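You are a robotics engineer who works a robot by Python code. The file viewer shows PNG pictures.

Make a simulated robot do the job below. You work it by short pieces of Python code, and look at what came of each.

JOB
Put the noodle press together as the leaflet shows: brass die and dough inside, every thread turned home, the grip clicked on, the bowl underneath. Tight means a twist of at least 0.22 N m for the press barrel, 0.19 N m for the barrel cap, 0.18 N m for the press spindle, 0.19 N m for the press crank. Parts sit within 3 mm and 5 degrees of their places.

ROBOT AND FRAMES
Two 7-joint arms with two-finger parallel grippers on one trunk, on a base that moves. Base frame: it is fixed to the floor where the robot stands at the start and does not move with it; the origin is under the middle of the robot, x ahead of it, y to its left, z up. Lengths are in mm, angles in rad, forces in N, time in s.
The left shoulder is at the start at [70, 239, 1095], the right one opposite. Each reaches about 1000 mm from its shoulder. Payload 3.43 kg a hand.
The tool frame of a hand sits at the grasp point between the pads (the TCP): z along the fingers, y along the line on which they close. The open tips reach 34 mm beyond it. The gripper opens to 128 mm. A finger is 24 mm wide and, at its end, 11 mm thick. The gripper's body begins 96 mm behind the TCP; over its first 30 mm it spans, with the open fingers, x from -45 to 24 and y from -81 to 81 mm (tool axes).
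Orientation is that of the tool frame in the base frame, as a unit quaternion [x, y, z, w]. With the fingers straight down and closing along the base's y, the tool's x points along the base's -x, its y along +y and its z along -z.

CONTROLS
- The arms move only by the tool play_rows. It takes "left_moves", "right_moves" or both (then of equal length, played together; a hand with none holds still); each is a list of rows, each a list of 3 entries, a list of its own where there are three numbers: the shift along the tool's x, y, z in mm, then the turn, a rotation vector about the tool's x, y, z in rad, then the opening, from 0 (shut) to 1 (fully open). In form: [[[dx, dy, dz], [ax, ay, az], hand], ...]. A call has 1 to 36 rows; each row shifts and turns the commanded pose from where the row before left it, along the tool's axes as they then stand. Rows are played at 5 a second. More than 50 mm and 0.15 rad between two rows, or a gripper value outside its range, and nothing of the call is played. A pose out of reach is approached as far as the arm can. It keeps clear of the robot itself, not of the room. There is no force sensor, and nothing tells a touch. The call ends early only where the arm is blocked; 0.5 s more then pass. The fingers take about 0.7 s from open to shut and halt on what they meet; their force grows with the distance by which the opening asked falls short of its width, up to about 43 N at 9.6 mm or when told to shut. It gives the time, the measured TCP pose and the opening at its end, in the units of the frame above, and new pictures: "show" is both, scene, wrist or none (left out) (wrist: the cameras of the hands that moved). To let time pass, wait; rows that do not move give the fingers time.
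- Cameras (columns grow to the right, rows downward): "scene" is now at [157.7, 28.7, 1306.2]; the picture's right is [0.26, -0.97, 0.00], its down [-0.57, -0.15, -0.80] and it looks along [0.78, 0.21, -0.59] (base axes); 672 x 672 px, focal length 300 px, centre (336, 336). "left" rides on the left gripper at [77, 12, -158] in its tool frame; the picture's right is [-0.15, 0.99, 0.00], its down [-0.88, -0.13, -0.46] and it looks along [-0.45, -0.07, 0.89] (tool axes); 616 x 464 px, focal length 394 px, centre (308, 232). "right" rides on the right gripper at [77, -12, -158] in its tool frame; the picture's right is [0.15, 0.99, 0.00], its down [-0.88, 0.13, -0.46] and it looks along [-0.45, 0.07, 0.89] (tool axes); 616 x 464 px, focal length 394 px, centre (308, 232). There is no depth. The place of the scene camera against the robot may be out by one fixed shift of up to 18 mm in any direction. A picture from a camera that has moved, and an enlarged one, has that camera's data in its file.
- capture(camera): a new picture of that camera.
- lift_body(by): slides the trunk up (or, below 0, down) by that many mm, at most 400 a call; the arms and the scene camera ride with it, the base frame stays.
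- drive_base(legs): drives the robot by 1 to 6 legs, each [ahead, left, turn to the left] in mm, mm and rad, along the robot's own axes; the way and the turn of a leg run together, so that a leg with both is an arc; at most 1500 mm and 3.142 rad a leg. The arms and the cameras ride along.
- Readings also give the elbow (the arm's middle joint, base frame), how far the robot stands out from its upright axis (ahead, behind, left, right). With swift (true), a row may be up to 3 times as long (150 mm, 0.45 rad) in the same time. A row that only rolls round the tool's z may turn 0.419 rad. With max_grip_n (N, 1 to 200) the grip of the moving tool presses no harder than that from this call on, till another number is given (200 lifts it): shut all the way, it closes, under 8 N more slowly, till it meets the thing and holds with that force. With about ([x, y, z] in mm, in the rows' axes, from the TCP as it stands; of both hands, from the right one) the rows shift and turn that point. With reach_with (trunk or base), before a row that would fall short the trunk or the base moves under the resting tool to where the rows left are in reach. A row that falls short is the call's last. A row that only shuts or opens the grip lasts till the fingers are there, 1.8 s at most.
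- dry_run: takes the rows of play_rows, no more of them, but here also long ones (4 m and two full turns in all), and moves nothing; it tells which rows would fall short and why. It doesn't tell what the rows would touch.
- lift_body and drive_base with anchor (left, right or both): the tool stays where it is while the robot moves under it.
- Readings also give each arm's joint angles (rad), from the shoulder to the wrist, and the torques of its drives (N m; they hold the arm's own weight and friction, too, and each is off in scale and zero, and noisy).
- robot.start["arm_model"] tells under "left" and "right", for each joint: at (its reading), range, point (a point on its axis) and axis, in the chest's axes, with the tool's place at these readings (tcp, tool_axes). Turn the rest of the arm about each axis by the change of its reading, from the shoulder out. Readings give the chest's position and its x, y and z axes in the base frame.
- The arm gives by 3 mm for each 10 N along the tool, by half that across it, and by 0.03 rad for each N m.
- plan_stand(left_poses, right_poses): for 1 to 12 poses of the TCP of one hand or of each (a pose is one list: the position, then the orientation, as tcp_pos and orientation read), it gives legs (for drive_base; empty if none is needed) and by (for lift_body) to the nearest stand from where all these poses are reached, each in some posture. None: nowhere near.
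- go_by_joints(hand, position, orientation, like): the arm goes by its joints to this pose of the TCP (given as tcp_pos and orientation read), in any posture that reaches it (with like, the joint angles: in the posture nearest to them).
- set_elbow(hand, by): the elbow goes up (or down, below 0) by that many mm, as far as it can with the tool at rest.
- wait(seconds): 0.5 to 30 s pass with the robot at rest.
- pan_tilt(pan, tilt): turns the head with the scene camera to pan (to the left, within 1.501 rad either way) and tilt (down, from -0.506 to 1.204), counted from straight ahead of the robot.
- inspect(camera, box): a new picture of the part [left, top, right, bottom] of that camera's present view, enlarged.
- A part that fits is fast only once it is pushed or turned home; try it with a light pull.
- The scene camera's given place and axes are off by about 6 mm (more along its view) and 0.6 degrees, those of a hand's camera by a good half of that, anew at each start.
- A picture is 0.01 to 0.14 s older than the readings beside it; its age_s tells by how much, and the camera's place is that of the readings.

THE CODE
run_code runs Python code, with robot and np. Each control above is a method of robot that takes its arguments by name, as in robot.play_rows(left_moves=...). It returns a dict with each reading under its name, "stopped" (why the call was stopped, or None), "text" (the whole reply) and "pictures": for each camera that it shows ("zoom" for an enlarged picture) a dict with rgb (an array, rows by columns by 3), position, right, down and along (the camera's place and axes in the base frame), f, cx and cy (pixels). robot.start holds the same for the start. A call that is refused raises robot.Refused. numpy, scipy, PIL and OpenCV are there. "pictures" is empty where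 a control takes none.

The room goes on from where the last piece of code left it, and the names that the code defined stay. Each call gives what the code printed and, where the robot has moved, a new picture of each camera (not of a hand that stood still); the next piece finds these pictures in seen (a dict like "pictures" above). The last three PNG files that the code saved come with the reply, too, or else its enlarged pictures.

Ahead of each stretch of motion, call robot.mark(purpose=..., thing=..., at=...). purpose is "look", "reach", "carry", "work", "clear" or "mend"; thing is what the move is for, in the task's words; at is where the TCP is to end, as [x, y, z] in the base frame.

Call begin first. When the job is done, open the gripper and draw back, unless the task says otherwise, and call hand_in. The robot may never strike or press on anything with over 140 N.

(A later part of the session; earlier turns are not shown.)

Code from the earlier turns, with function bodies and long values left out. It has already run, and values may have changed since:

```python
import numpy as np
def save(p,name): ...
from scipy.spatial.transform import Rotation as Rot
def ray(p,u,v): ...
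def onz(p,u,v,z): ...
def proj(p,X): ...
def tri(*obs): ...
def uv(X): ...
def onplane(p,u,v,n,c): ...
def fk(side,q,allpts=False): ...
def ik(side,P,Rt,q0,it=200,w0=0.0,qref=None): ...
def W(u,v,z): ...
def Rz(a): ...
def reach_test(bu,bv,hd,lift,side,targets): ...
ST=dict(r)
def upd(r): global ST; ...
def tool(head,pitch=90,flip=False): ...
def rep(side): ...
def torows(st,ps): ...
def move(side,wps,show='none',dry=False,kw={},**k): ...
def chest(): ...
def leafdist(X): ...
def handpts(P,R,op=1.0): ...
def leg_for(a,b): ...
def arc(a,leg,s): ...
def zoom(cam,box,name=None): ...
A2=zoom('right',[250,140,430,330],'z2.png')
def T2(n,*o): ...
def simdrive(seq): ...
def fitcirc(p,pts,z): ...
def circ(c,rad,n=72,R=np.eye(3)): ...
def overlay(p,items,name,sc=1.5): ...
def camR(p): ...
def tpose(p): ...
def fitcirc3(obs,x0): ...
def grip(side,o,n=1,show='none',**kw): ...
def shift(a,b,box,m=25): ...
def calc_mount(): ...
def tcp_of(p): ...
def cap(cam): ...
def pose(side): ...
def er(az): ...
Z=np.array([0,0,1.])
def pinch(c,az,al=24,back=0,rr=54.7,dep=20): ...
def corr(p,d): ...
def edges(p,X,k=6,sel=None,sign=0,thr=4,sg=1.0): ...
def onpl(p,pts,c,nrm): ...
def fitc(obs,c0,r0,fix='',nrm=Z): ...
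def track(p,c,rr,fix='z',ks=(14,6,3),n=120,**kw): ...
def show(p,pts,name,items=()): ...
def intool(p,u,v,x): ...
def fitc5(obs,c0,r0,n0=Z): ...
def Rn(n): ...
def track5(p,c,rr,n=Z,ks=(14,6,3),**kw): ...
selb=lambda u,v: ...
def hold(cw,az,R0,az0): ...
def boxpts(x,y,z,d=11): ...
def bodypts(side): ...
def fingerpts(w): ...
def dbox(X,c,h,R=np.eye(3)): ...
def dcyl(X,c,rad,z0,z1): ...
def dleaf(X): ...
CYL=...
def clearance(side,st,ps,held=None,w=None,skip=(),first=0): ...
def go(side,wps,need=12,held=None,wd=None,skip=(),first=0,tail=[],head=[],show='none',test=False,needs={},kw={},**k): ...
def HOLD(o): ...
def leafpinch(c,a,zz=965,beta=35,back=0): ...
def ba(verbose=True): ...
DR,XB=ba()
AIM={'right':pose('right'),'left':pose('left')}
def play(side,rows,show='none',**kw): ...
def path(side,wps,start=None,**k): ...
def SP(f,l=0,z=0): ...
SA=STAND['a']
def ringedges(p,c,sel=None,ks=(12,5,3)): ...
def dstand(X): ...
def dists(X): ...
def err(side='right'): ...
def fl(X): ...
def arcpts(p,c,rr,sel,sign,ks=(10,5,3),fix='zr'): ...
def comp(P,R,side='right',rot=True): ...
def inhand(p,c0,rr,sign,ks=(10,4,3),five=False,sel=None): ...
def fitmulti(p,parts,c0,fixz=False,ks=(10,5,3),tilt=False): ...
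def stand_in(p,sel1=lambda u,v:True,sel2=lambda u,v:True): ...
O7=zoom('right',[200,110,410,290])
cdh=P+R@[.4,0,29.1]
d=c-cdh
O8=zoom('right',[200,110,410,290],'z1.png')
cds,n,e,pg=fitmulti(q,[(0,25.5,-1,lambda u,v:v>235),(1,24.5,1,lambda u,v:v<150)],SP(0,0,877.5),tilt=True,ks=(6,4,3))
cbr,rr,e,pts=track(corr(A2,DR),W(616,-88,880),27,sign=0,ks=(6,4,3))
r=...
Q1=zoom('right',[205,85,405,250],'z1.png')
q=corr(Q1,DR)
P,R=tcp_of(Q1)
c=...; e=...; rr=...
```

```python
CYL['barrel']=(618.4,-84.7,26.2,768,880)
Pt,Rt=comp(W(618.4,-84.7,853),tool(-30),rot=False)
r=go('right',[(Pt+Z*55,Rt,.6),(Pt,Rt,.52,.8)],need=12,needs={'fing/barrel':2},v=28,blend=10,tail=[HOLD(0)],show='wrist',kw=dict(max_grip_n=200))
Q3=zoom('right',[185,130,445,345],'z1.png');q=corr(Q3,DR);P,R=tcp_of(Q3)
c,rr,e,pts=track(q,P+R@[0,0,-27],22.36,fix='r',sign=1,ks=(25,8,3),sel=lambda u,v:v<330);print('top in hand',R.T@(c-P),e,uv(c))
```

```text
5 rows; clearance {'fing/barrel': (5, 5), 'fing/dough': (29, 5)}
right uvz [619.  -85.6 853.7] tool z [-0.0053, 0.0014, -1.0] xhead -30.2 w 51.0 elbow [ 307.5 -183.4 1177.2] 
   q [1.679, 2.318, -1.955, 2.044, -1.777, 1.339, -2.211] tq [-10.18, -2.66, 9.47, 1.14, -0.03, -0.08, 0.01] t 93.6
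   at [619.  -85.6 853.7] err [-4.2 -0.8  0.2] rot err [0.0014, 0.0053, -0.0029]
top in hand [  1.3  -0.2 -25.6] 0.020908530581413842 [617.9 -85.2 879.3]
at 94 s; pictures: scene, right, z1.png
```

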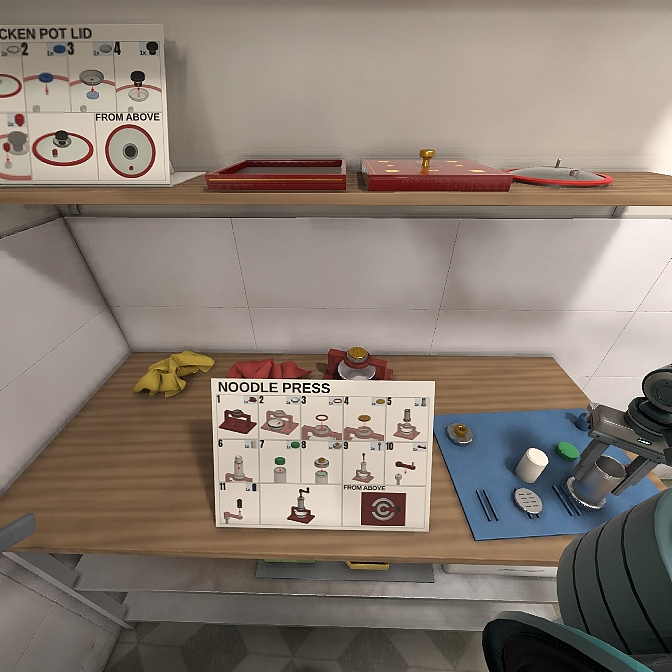

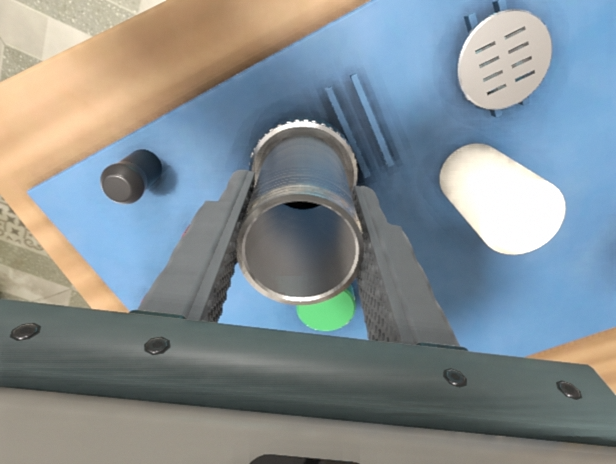

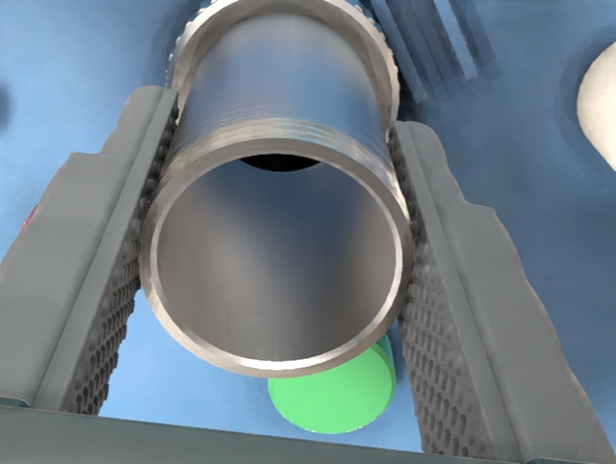

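```python
Q4=zoom('right',[235,105,375,210]);CYL.pop('barrel')
def cylpts(c,rad,z0,z1,n=24,m=5): return np.vstack([circ([c[0],c[1],z],rad,n) for z in np.linspace(z0,z1,m)])
heldb=np.vstack([cylpts([1.5,0],26.2,-25.6,67),cylpts([1.5,0],34,67,85.7,m=2)])
CYL['die']=(959.1,386.9,25.5,873,879.5)
robot.mark(purpose='carry',thing='press barrel',at=SP(0,0,962).tolist())
P=AIM['right'][0];Rt=tool(26)
r=go('right',[(P+Z*115,tool(-25),0),(W(850,190,990),tool(5),0),(SP(0,0,992)+W(1.3,0,0)-Rt@[1.5,0,0],Rt,0),(SP(0,0,978)+W(1.3,0,0)-Rt@[1.5,0,0],Rt,0,.4)],held=heldb,wd=51,first=2,need=10,blend=[40,100,12],v=40,show='both')
Q5=zoom('right',[235,105,375,210],'z1.png');Q6=zoom('scene',[330,300,390,380],'z2.png');save(Q4,'z3.png')
```

```text
20 rows; clearance {'held/die': (15, 20), 'held/stand': (16, 20), 'body/shelf': (27, 18), 'held/mat': (28, 2), 'held/dough': (30, 5), 'held/table': (33, 2)}
right uvz [960.3 386.5 974.2] tool z [-0.0062, -0.0023, -1.0] xhead 25.8 w 51.0 elbow [ 734.4  132.1 1222.8] 
   q [1.548, 0.979, -1.573, 1.295, -1.576, 1.548, -2.637] tq [24.46, 0.8, 10.04, -0.76, -0.32, 0.19, 0.15] t 98.4
   at [960.3 386.5 974.2] err [-1.5 -1.1 -3.8] rot err [-0.0023, 0.0062, -0.0037]
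at 98 s; pictures: scene, right, z1.png, z2.png, z3.png
```

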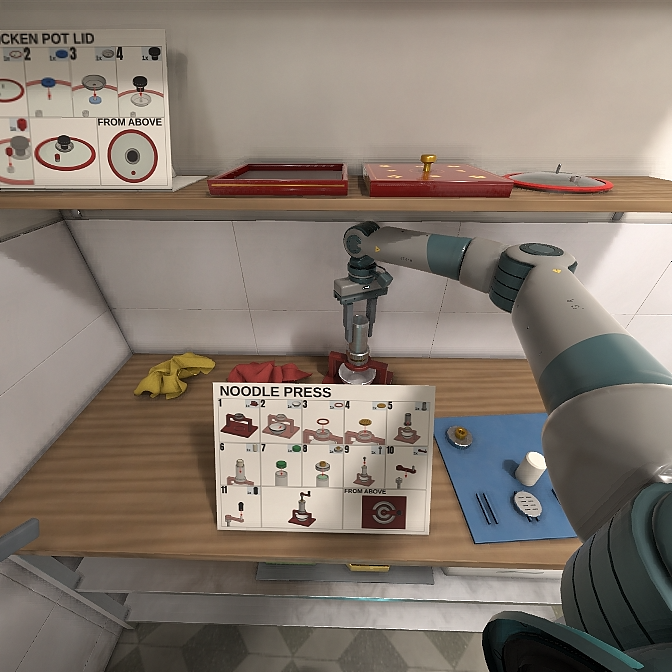

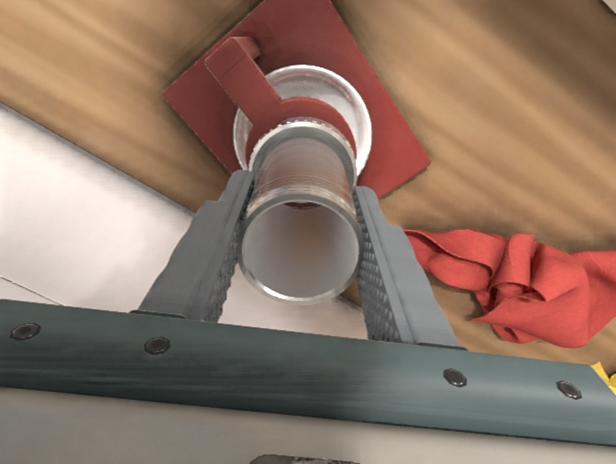

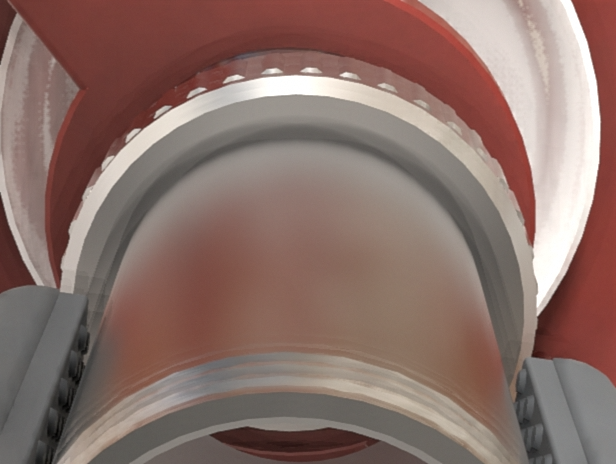

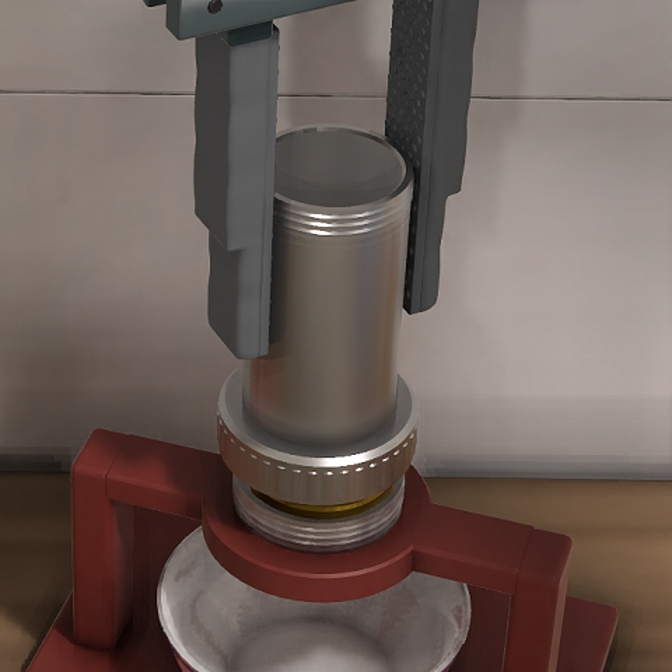

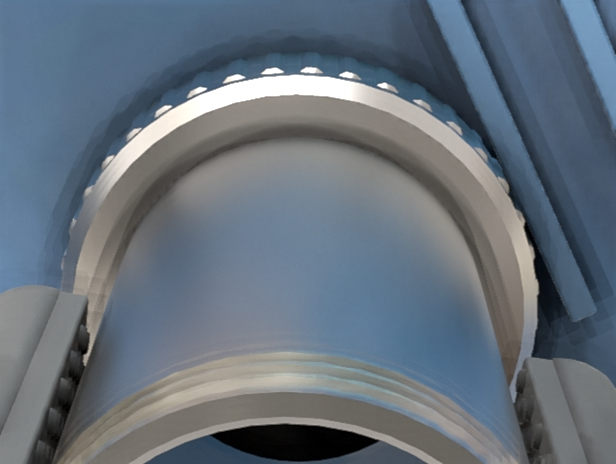

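```python
Q7=zoom('right',[220,55,390,183]);q=corr(Q7,DR);P,R=tcp_of(Q7)
bbot=P+R@[.7,0,85.7]
c,n,e,pts=fitmulti(q,[(0,39.85,1,lambda u,v:285<u<480 and v<270)],SP(0,0,850.6),fixz=True,ks=(14,6,3));print('stand',fl(c),e,'barrel bottom',fl(bbot))
cn,rr,e,pn=track(q,P+R@[.8,0,67.5],31.5,sign=0,ks=(4,3),sel=lambda u,v:v<380);print('nut top',fl(cn),rr,e)
cb_,_,e,pb=track(q,SP(1,0,818.3),56.1,fix='r',sign=-1,sel=lambda u,v:not(u<260 and v<200) and v<400);print('bowl',fl(cb_),e)
show(q,np.vstack([pts,pn,pb]),'z1.png')
def scene_stand(p,sel):
    c,n,e,pts=fitmulti(p,[(0,39.85,1,sel)],SP(-5,-8,850.6),fixz=True,ks=(30,12,5,3));return c,e,pts
cs,e,ps_=scene_stand(Q6,lambda u,v:215<u<405 and v>530);off=cs-SP(0,0,850.6);print('scene stand',fl(cs),e)
cs2,rr,e,ps2=track(Q6,cn+off,31.5,sign=0,ks=(8,4,3),sel=lambda u,v:v>410);print('scene nut',fl(cs2-off),rr,e)
cs3,rr,e,ps3=track(Q6,P+R@[1.3,-.2,-25.6]+off,22.3,sign=0,ks=(10,4,3));print('scene top',fl(cs3-off),rr,e,'hand says',fl(P+R@[1.3,-.2,-25.6]))
show(Q6,np.vstack([ps_,ps2,ps3]),'z2.png')
```

```text
stand [ -1.2  -2.1 850.6] 0.032652593480815284 barrel bottom [ -0.3  -0.9 888.5]
nut top [ -0.5  -0.6 906.7] 31.512767856559634 0.012410168866246352
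bowl [  0.5  -3.  817.5] 0.029175481422512917
scene stand [ -3.3  -9.9 850.6] 0.059877593331783885
scene nut [ -1.5   2.  906.7] 32.16587016384481 0.06189228851377493
scene top [ -4.    0.7 999.8] 24.234316883390473 0.4072157268206258 hand says [ -0.6  -1.  999.8]
at 98 s; pictures: z1.png, z2.png
```

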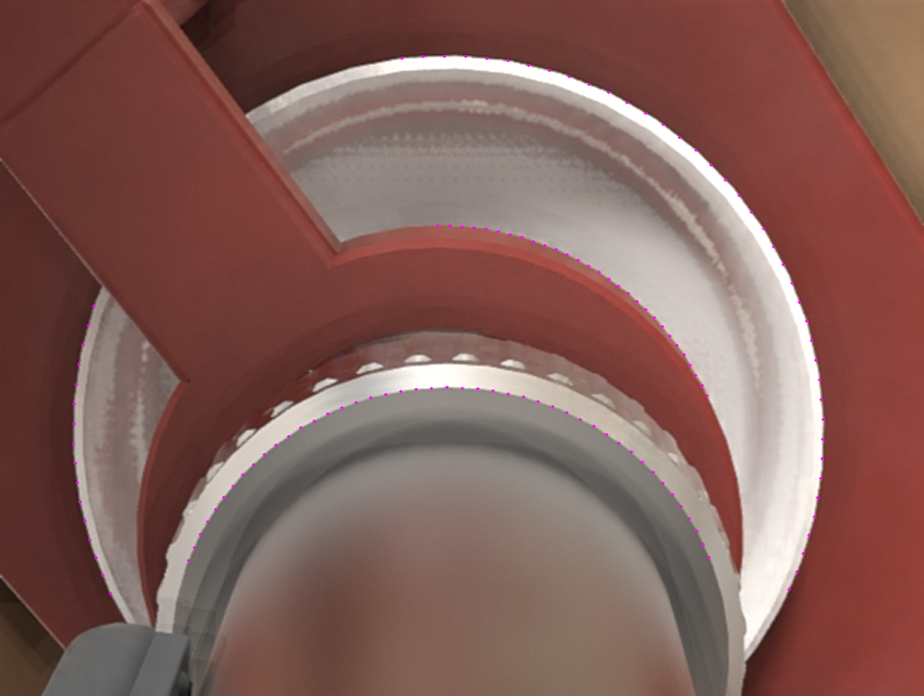

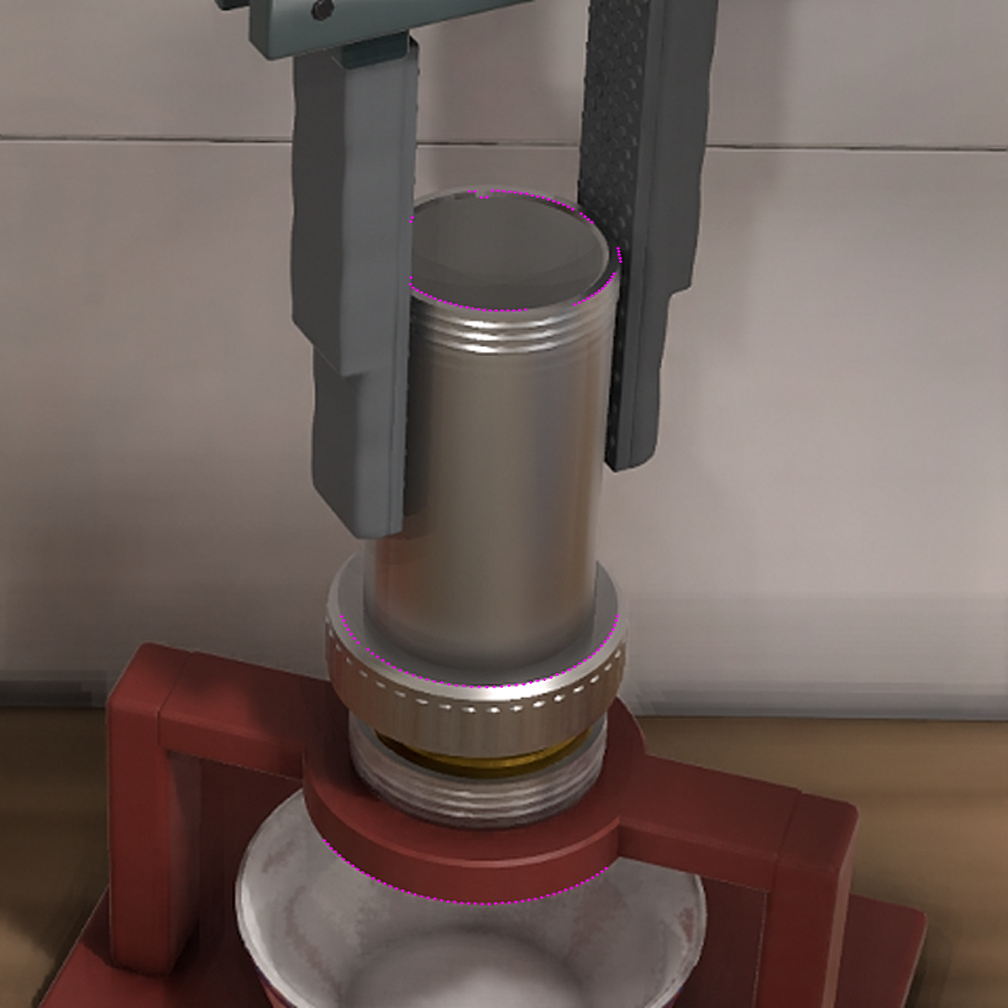

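```python
d=c*0;d=(SP(-1.2,-2.1)-bbot);d[2]=0
Pa,Ra=AIM['right'];Rc=Rot.from_rotvec(-W(-.002,.005,0)).as_matrix();pb_=Pa+Ra@[.7,0,85.7]
Rn_=Rc@Ra;Pn_=pb_+d-Rn_@[.7,0,85.7]
tqa=np.array(ST['right_joint torques'])
r=go('right',[(Pn_-Z*7,Rn_,0),(Pn_-Z*17.5,Rn_,0,.7)],wd=51,need=10,v=5,blend=0,show='none')
print(np.array(ST['right_joint torques'])-tqa)
def barrel_state(nm=None):
    p=zoom('scene',[330,300,390,380]);cs,e,ps_=scene_stand(p,lambda u,v:215<u<405 and v>530);off=cs-SP(0,0,850.6)
    P,R=pose('right');c0=P+R@[.8,0,67.5];c0[:2]=SP(0)[:2]
    def f(z):
        pts=edges(p,circ(c0+off+Z*z,32,160),6,sel=lambda u,v:v>proj(p,c0+off)[1]+20);return pts
    cs2,_,e2,ps2=track(p,c0+off,32.1,fix='zr',sign=0,ks=(7,4,3),sel=lambda u,v:v>proj(p,c0+off)[1]+20)
    print('TCP z %.1f'%P[2],'nut by scene',fl(cs2-off),round(e2,2))
    if nm: show(p,np.vstack([ps_,ps2]),nm)
barrel_state('z1.png');Q8=zoom('right',[235,105,375,210],'z2.png');print(shift(Q5,Q8,(150,340,450,430)),shift(Q5,Q8,(200,65,420,130)))
```

```text
6 rows; clearance {}
right uvz [959.3 385.  958.4] tool z [-0.0005, 0.001, -1.0] xhead 25.8 w 51.0 elbow [ 734.   128.5 1213.9] 
   q [1.522, 0.986, -1.574, 1.297, -1.585, 1.517, -2.642] tq [23.77, 2.51, 11.02, -0.69, -0.55, 0.25, 0.04] t 100.0
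   at [959.3 385.  958.4] err [-2.4 -1.1 -2.1] rot err [-0.001, 0.0055, -0.0044]
[-0.7  1.7  1.   0.1 -0.2  0.1 -0.1]
TCP z 958.4 nut by scene [  2.2  -1.1 890.9] 0.19
(0.17, -0.1, 0.96) (-0.05, 0.04, 0.99)
at 100 s; pictures: scene, right, z1.png, z2.png
```

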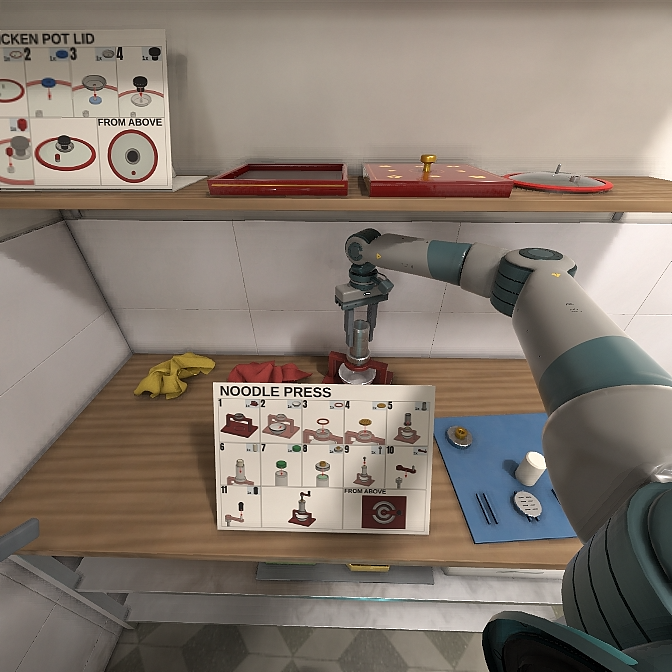

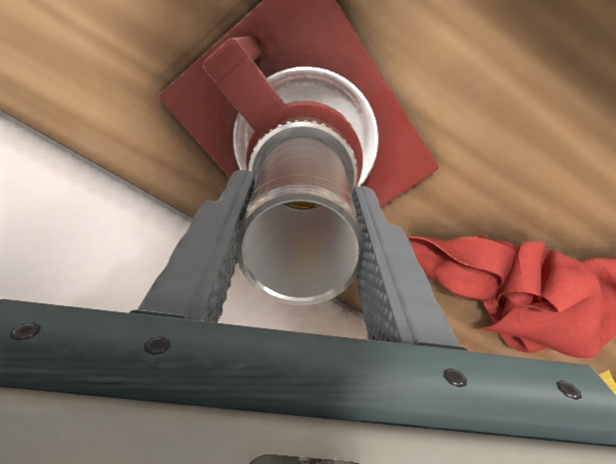

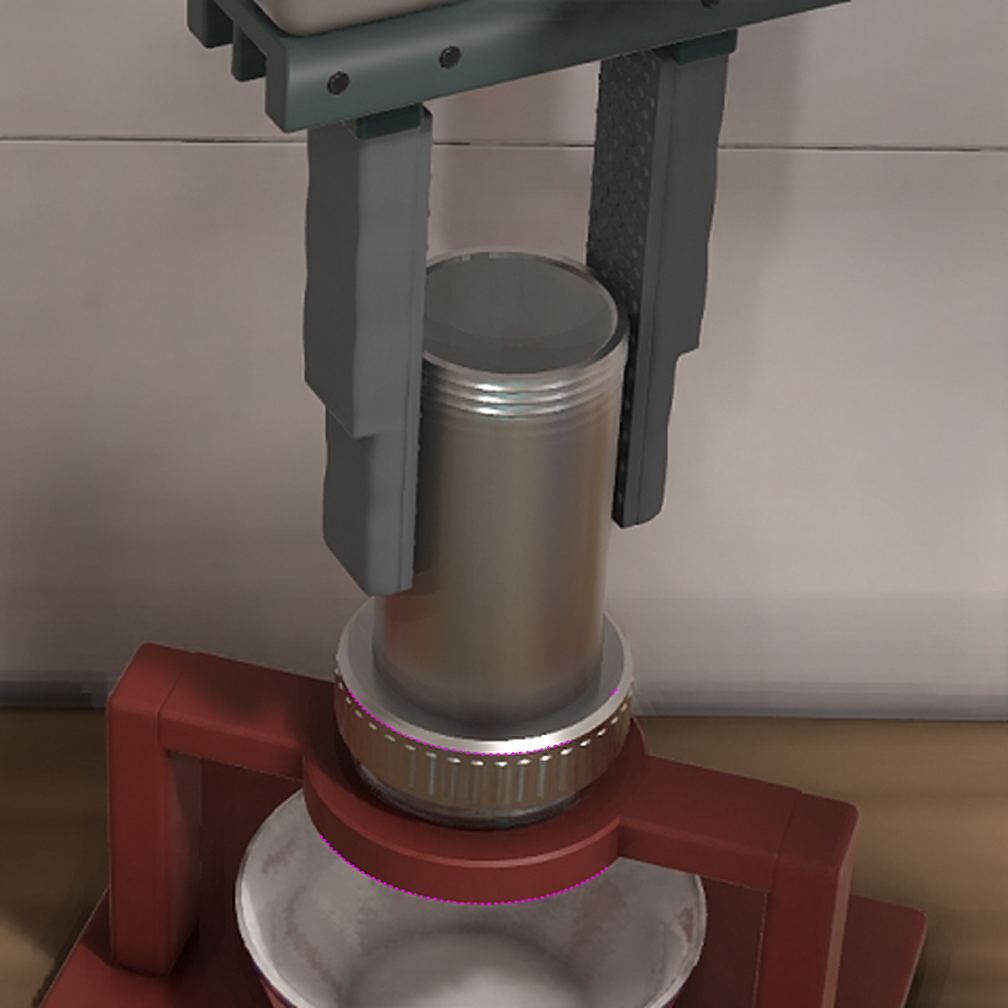

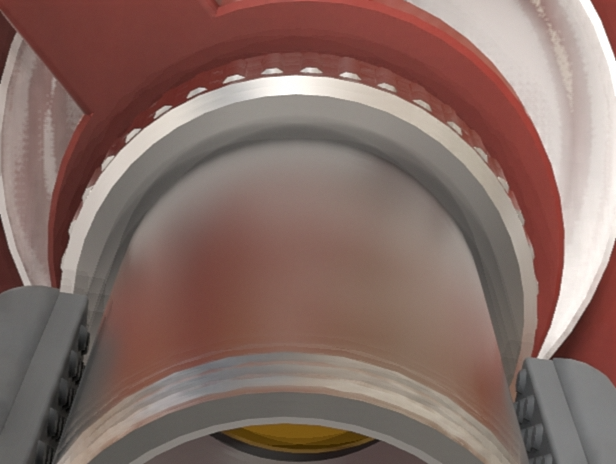

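```python
def wrench(tq_ref,side='right'):
    q=np.array(ST[side+'_joint angles']);p,R,pts,axs=fk(side,q,True);C,CR=chest()
    J=np.vstack([np.cross(axs,p-pts).T/1000,axs.T]);sg=np.array([1.1,1.1,.6,.6,.15,.15,.07])
    A=J.T/sg[:,None];A=np.vstack([A,np.diag([1/30]*3+[1/.5]*3)]);b=np.r_[(np.array(ST[side+'_joint torques'])-tq_ref)/sg,np.zeros(6)]
    w=np.linalg.lstsq(A,b,rcond=None)[0];print('   hand exerts F',uv(CR@w[:3]),'M',np.round(uv(CR@w[3:]),2).tolist())
tqb=(tqa+np.array(ST['right_joint torques']))/2
robot.mark(purpose='work',thing='press barrel (set on the thread)',at=SP(0,0,954).tolist())
r=go('right',[(AIM['right'][0]-Z*5.5+er(SA+90)*.5,None,0)],wd=51,need=10,n=3,show='none');wrench(tqb);barrel_state('z1.png')
Q8=zoom('right',[235,105,375,210]);print(shift(Q5,Q8,(150,340,450,430)),shift(Q5,Q8,(200,65,420,130)))
```

```text
3 rows; clearance {}
right uvz [959.9 386.6 955.9] tool z [-0.0012, 0.002, -1.0] xhead 25.8 w 50.7 elbow [ 736.5  129.9 1215.6] 
   q [1.517, 0.981, -1.574, 1.29, -1.587, 1.513, -2.642] tq [21.68, 2.44, 7.58, -1.79, -1.06, 0.21, -0.13] t 100.8
   at [959.9 386.6 955.9] err [-2.   0.   0.9] rot err [-0.0, 0.0063, -0.0031]
   hand exerts F [ 2.7 -1.5 -6.4] M [-0.02, 0.12, 0.22]
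TCP z 955.9 nut by scene [  2.3  -0.7 888.4] 0.21
(0.08, 1.47, 0.95) (-1.69, -2.88, 0.97)
at 101 s; pictures: scene, z1.png
```

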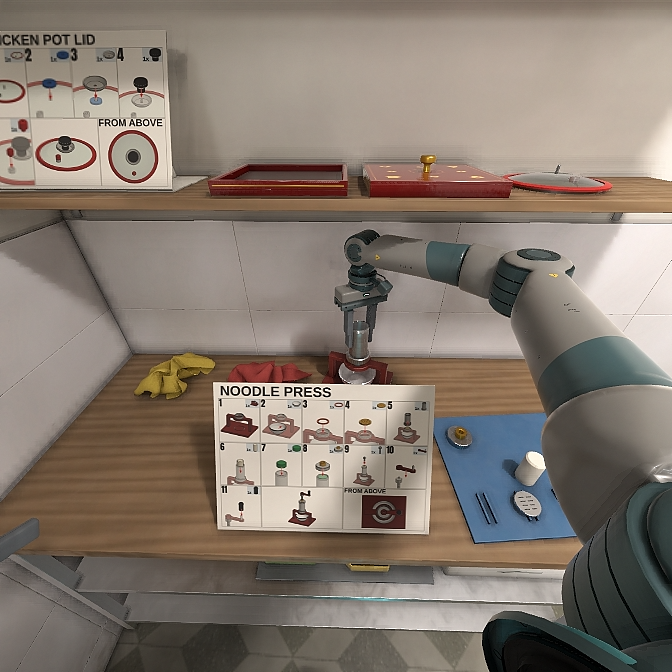

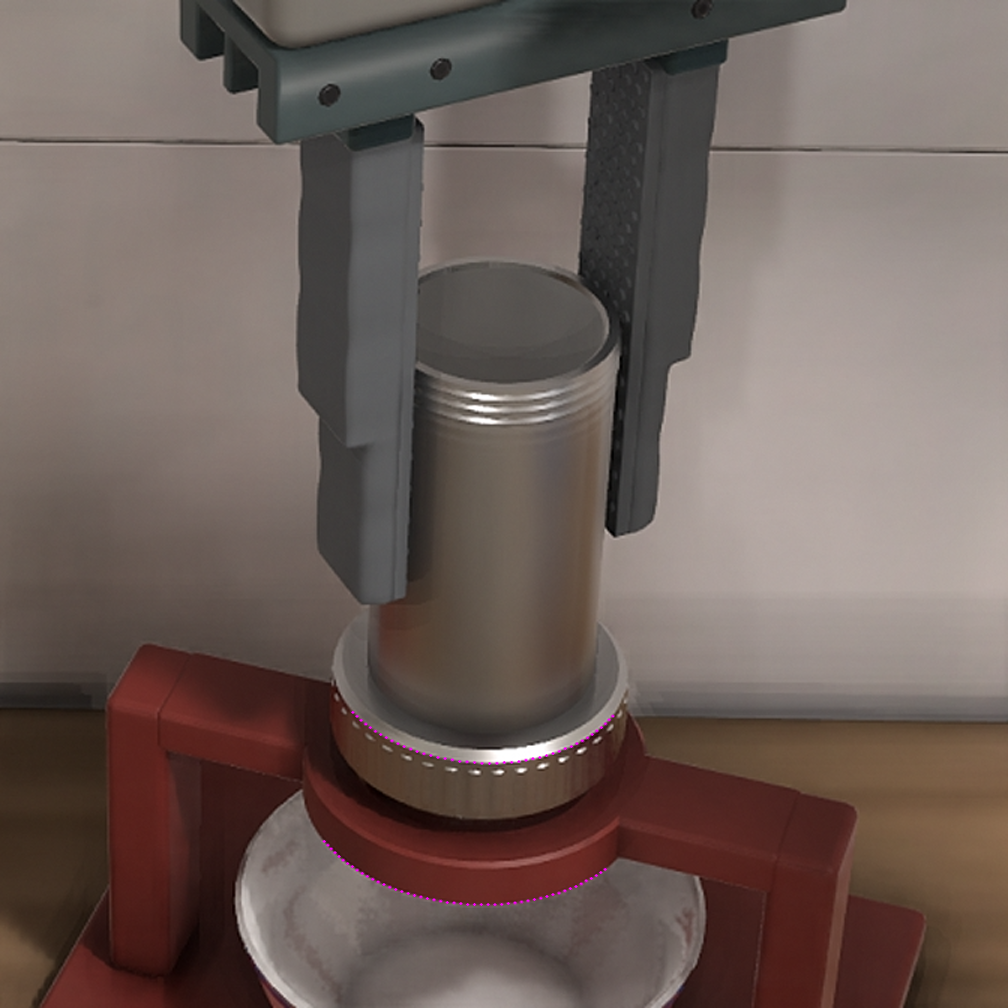

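```python
def screwposes(side,ctool,deg,dz,step=0.146,op=0,ease=True):
    """turn clockwise (seen from above) about the upright through the tool point ctool"""
    Pa,Ra=AIM[side];c=Pa+Ra@np.array(ctool,float);a=np.radians(deg);N=int(np.ceil(abs(a)/step+(1 if ease and abs(a)>3*step else 0)));wt=np.ones(N)
    if ease and abs(a)>3*step: wt[0]=wt[-1]=.5
    s=np.cumsum(wt)/wt.sum()
    return (Pa,Ra),[(c+Rz(-a*t)@(Pa-c)-Z*dz*t,Rz(-a*t)@Ra,op) for t in s]
def screw(side,ctool,deg,dz,wd,need=8,needs={},show='none',held=None,tail=[],kw={},skip=(),**k):
    st,ps=screwposes(side,ctool,deg,dz,**k);cl=clearance(side,st,ps,held,wd,skip)
    print(len(ps),'rows; clearance',{n:(round(d),i) for n,(d,i) in cl.items() if d<30})
    bad=[n for n,(d,i) in cl.items() if d<needs.get(n,need)];rows=torows(st,ps)+tail
    tx=robot.dry_run(**{side+'_moves':rows[:36]})['text']
    if 'every row is in reach' not in tx: print(tx);bad.append('reach')
    if bad: print('NOT PLAYED',bad);return None
    r=play(side,rows,show,**kw);rep(side);P,R=pose(side)
    print('   at',uv(P),'err',uv(P-AIM[side][0]),'rot err',np.round(uv(Rot.from_matrix(R@AIM[side][1].T).as_rotvec()),4).tolist());return r
Q9=zoom('right',[235,105,375,210])
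robot.mark(purpose='work',thing='press barrel (screw on)',at=SP(0,0,951).tolist())
r=screw('right',[1.0,-.1,40],200,2.0,51,show='wrist');wrench(tqb);barrel_state('z1.png')
Q10=zoom('right',[235,105,375,210],'z2.png');print(shift(Q9,Q10,(150,340,450,430)),shift(Q9,Q10,(200,65,420,130)))
```

```text
25 rows; clearance {'body/wall': (14, 25)}
right uvz [961.4 386.  953.5] tool z [-0.0012, -0.001, -1.0] xhead -173.8 w 50.7 elbow [ 737.1  129.7 1213.4] 
   q [1.529, 0.981, -1.592, 1.292, -1.578, 1.508, 0.841] tq [20.0, 2.67, 9.12, -2.42, -0.66, 0.19, 0.13] t 106.3
   at [961.4 386.  953.5] err [0.9 0.2 0.5] rot err [-0.0008, -0.0042, 0.003]
   hand exerts F [ 2.8 -1.4 -5.5] M [0.23, 0.42, -0.04]
TCP z 953.5 nut by scene [  1.4  -0.7 886. ] 0.25
(-0.29, -0.21, 0.65) (-0.14, -0.13, 0.96)
at 106 s; pictures: scene, right, z1.png, z2.png
```

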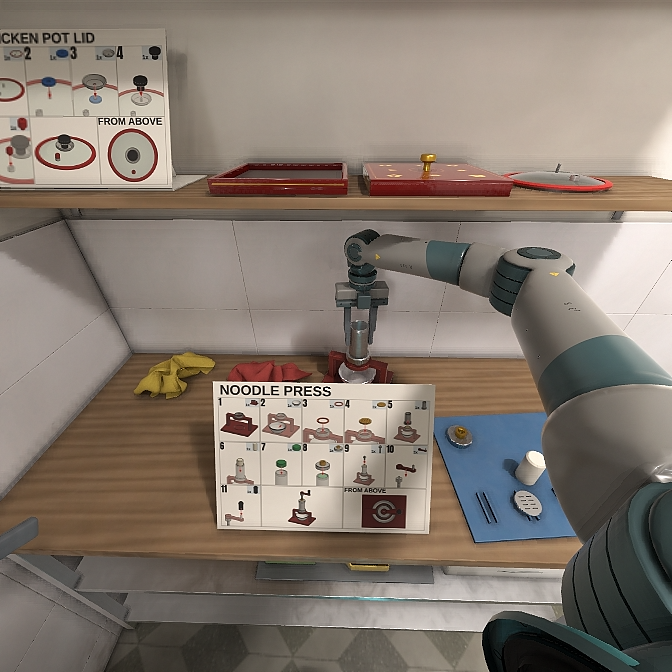

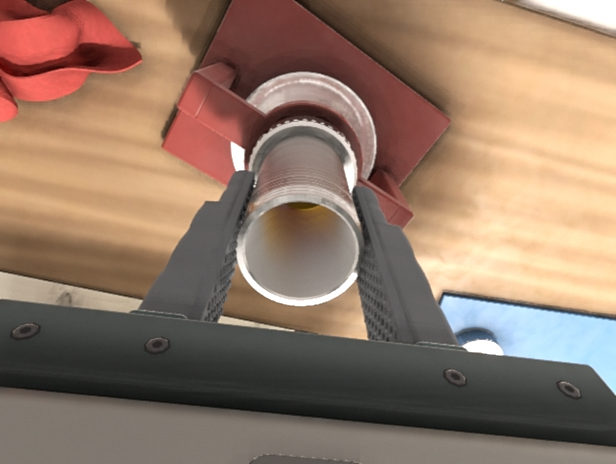

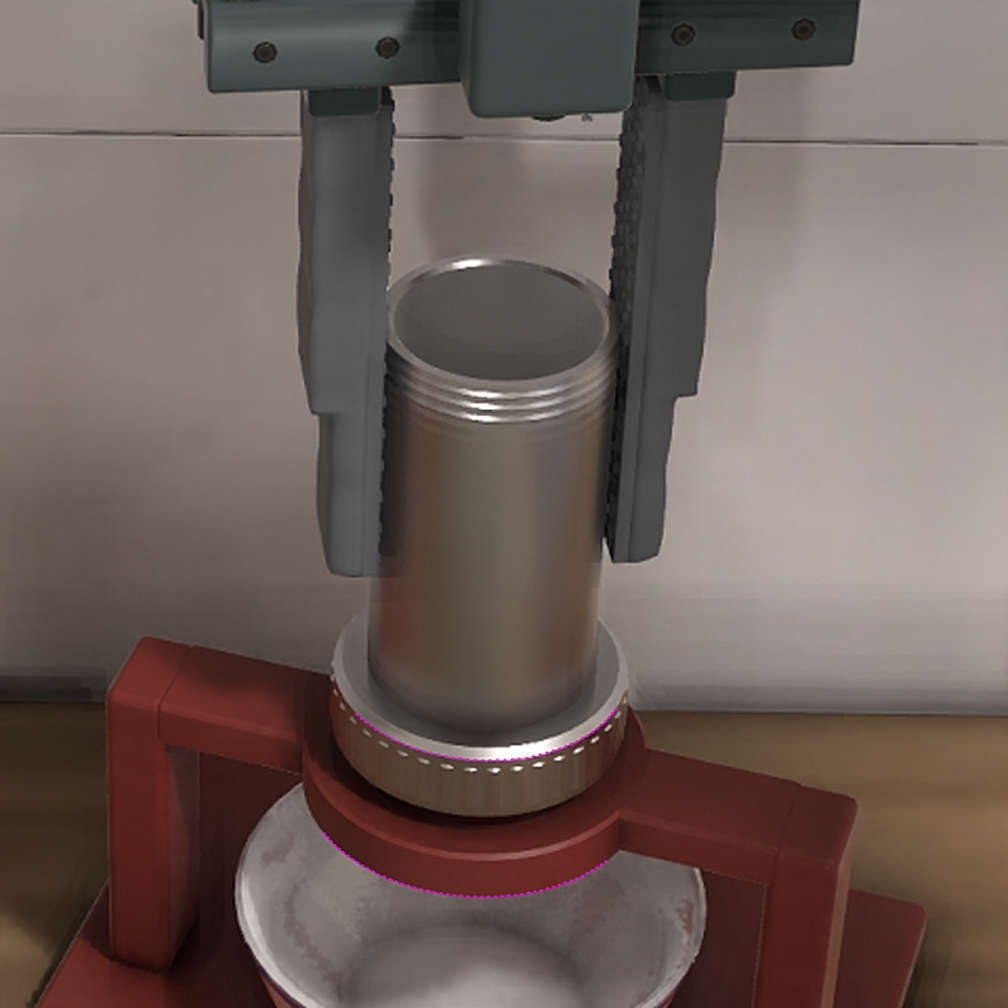

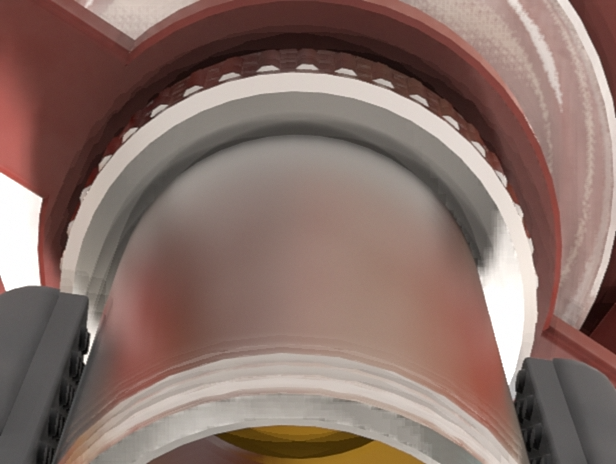

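```python
Q11=zoom('right',[220,55,390,183]);q=corr(Q11,DR)
c,n,e,pts=fitmulti(q,[(0,39.85,-1 if 0 else 1,lambda u,v:200<u<480 and v<290)],SP(0,0,850.6),fixz=True,ks=(14,6,3));print('stand',fl(c),e)
cb_,_,e,pb=track(q,SP(1,0,818.3),56.1,fix='r',sign=-1,sel=lambda u,v:not(u<150 and v<300) and v<400);print('bowl',fl(cb_),e)
show(q,np.vstack([pts,pb]),'z3.png')
r=screw('right',[1.0,-.1,40],115,0.8,51,show='none');wrench(tqb);barrel_state('z1.png')
Q10=zoom('right',[235,105,375,210],'z2.png');print(shift(Q9,Q10,(150,340,450,430)),shift(Q9,Q10,(200,65,420,130)))
```

```text
stand [ -2.5  -0.9 850.6] 0.08682083594454681
bowl [ -1.9  -1.  816.5] 0.02583616427777713
15 rows; clearance {'body/wall': (9, 4)}
right uvz [958.5 385.9 953.9] tool z [-0.0006, 0.0011, -1.0] xhead 71.2 w 50.7 elbow [ 734.3  129.1 1216.1] 
   q [1.534, 0.979, -1.604, 1.288, -1.573, 1.501, 2.847] tq [20.15, 1.64, 8.54, -2.09, -1.02, -0.46, 0.11] t 109.8
   at [958.5 385.9 953.9] err [-2.9 -0.9  1.7] rot err [-0.0039, 0.0027, 0.0032]
   hand exerts F [ 4.6  0.6 -7.8] M [0.07, 0.19, -0.02]
TCP z 953.9 nut by scene [ -1.6   0.3 886.4] 0.05
(0.14, -0.11, 0.63) (-0.16, -0.14, 0.96)
at 110 s; pictures: scene, right, z3.png, z1.png, z2.png
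```

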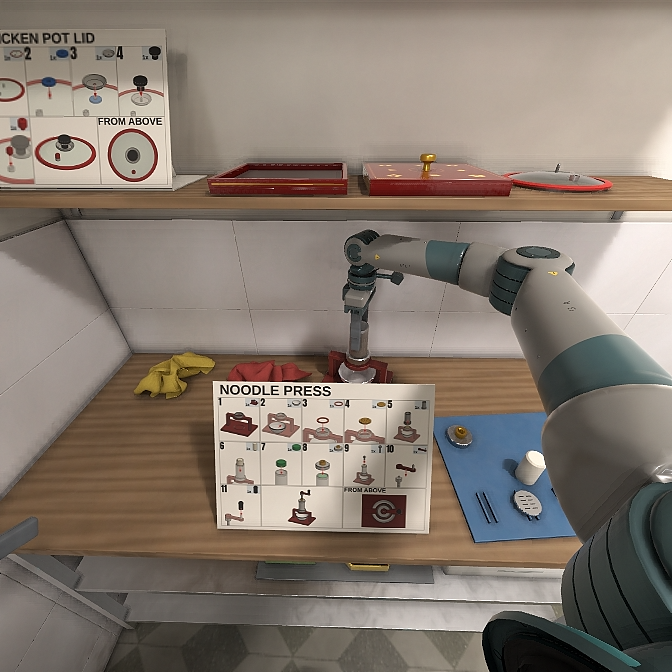

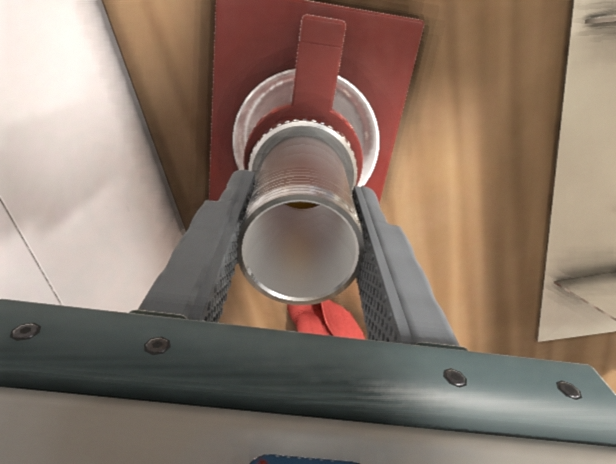

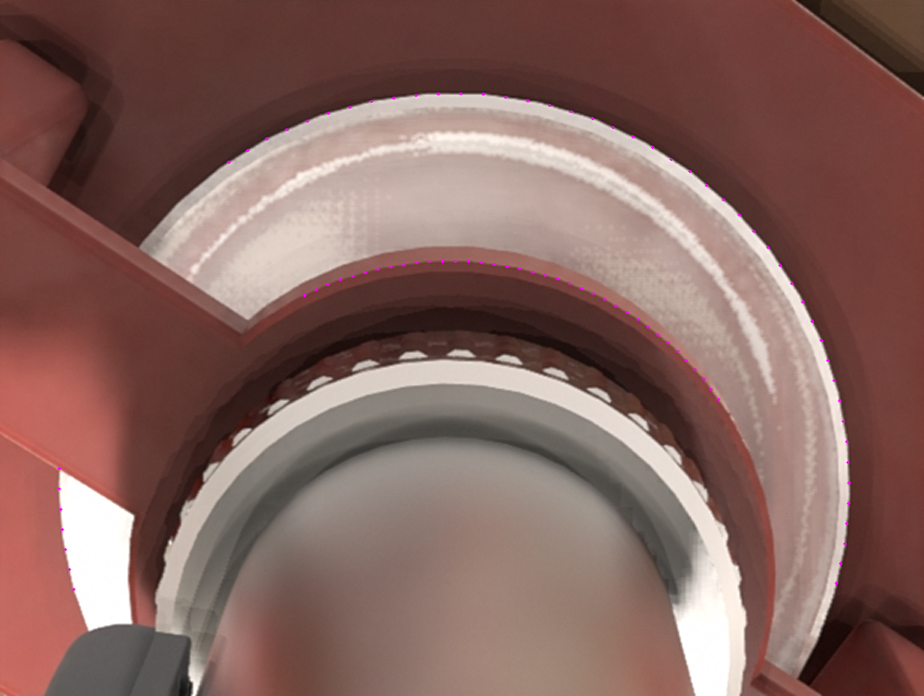

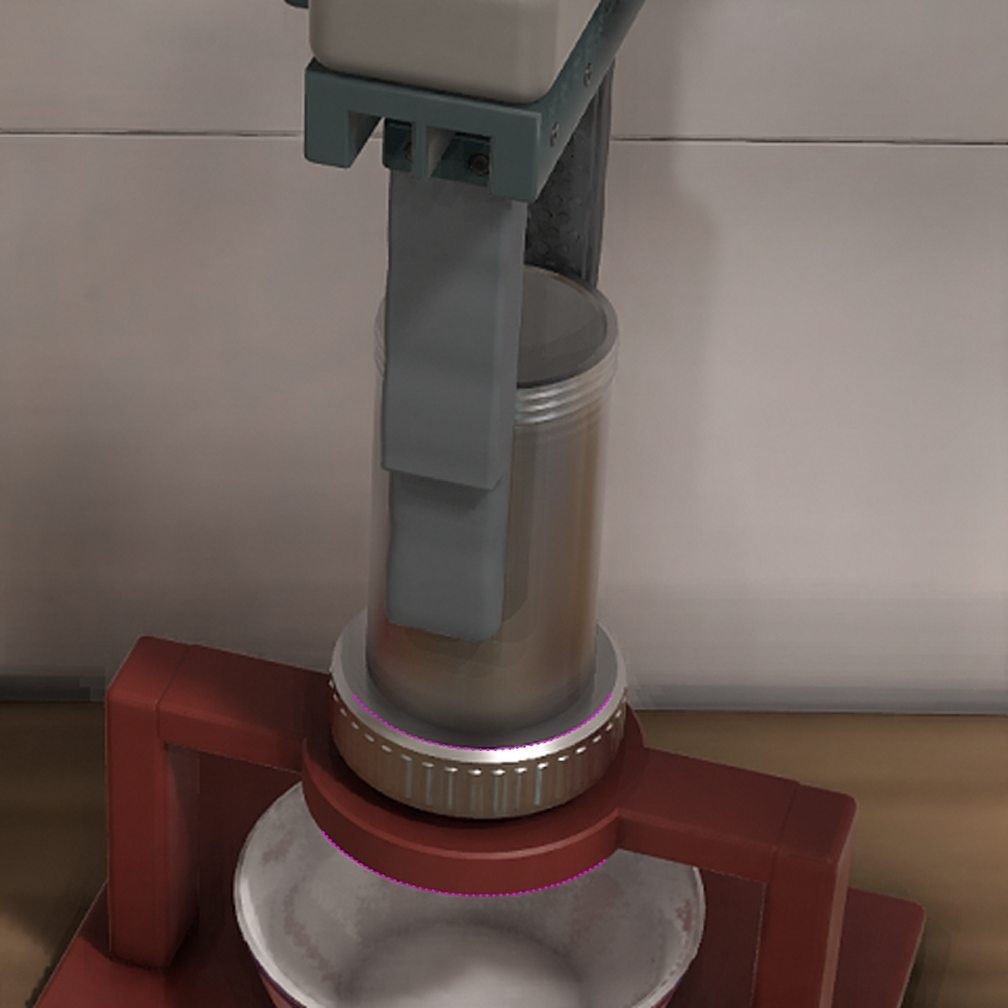

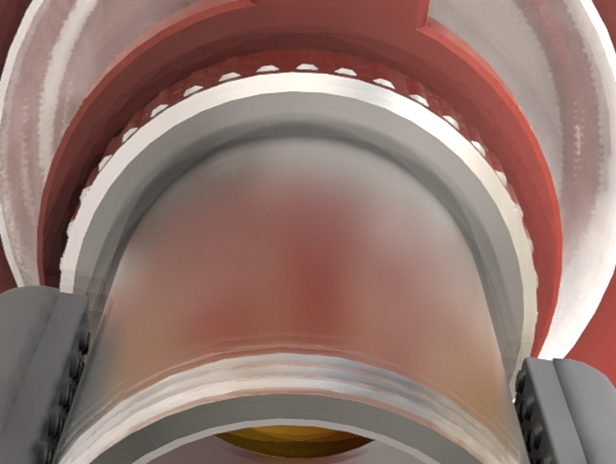

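```python
def rewind(side,deg,op,lift=0,shift_=np.zeros(3)):
    a=np.radians(deg);N=int(np.ceil(a/.41+1));wt=np.ones(N);wt[0]=wt[-1]=.5
    first=[list(AIM[side][1].T@(Z*lift+shift_)),[0,0,0],op]
    return [HOLD(op)]+([first] if np.linalg.norm(first[0])>0 else [])+[[[0,0,0],[0,0,-a*w_/wt.sum()],op] for w_ in wt]
Pa,Ra=AIM['right']
robot.mark(purpose='work',thing='press barrel (regrip and screw on)',at=SP(0,0,951).tolist())
r=play('right',rewind('right',310,.52,lift=2,shift_=Ra@[1,-.1,0])+[HOLD(0)]);rep('right');tqc=np.array(ST['right_joint torques'])
Q12=zoom('right',[235,105,375,210]);Q13=zoom('right',[185,130,445,345]);q=corr(Q13,DR);P,R=tcp_of(Q13)
c,rr,e,pts=track(q,P+R@[0,0,-26],22.36,fix='r',sign=0,ks=(10,5,3),sel=lambda u,v:v<330);cin=R.T@(c-P);print('top in hand',cin,e,uv(c))
r=screw('right',[0,0,40],150,1.2,51,show='none');wrench(tqc);barrel_state('z1.png')
Q10=zoom('right',[235,105,375,210],'z2.png');print(shift(Q12,Q10,(150,340,450,430)),shift(Q12,Q10,(200,65,420,130),m=17));save(Q12,'z3.png')
```

```text
right uvz [959.2 386.  950.5] tool z [-0.0037, -0.0013, -1.0] xhead 21.1 w 50.4 elbow [ 736.4  129.2 1208.4] 
   q [1.524, 0.981, -1.587, 1.292, -1.58, 1.51, -2.56] tq [22.14, 2.08, 9.25, -0.85, -0.16, 0.55, 0.0] t 114.8
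top in hand [  3.8  -0.6 -35.2] 0.14413740935370178 [955.9 384.1 985.8]
19 rows; clearance {}
right uvz [960.9 386.7 950.1] tool z [0.0015, 0.001, -1.0] xhead -129.3 w 50.4 elbow [ 733.6  128.6 1210.1] 
   q [1.511, 0.981, -1.587, 1.293, -1.587, 1.494, 0.066] tq [21.14, 3.29, 8.58, -1.41, -0.86, 0.69, 0.16] t 119.1
   at [960.9 386.7 950.1] err [-0.3  0.4 -2.9] rot err [0.0064, -0.0009, -0.0056]
   hand exerts F [ 1.2 -1.4 -1.4] M [-0.18, -0.2, -0.15]
TCP z 950.1 nut by scene [  0.1  -0.3 882.6] 0.16
(25.0, 16.0, 0.29) (0.41, -0.17, 0.93)
at 119 s; pictures: scene, right, z1.png, z2.png, z3.png
```

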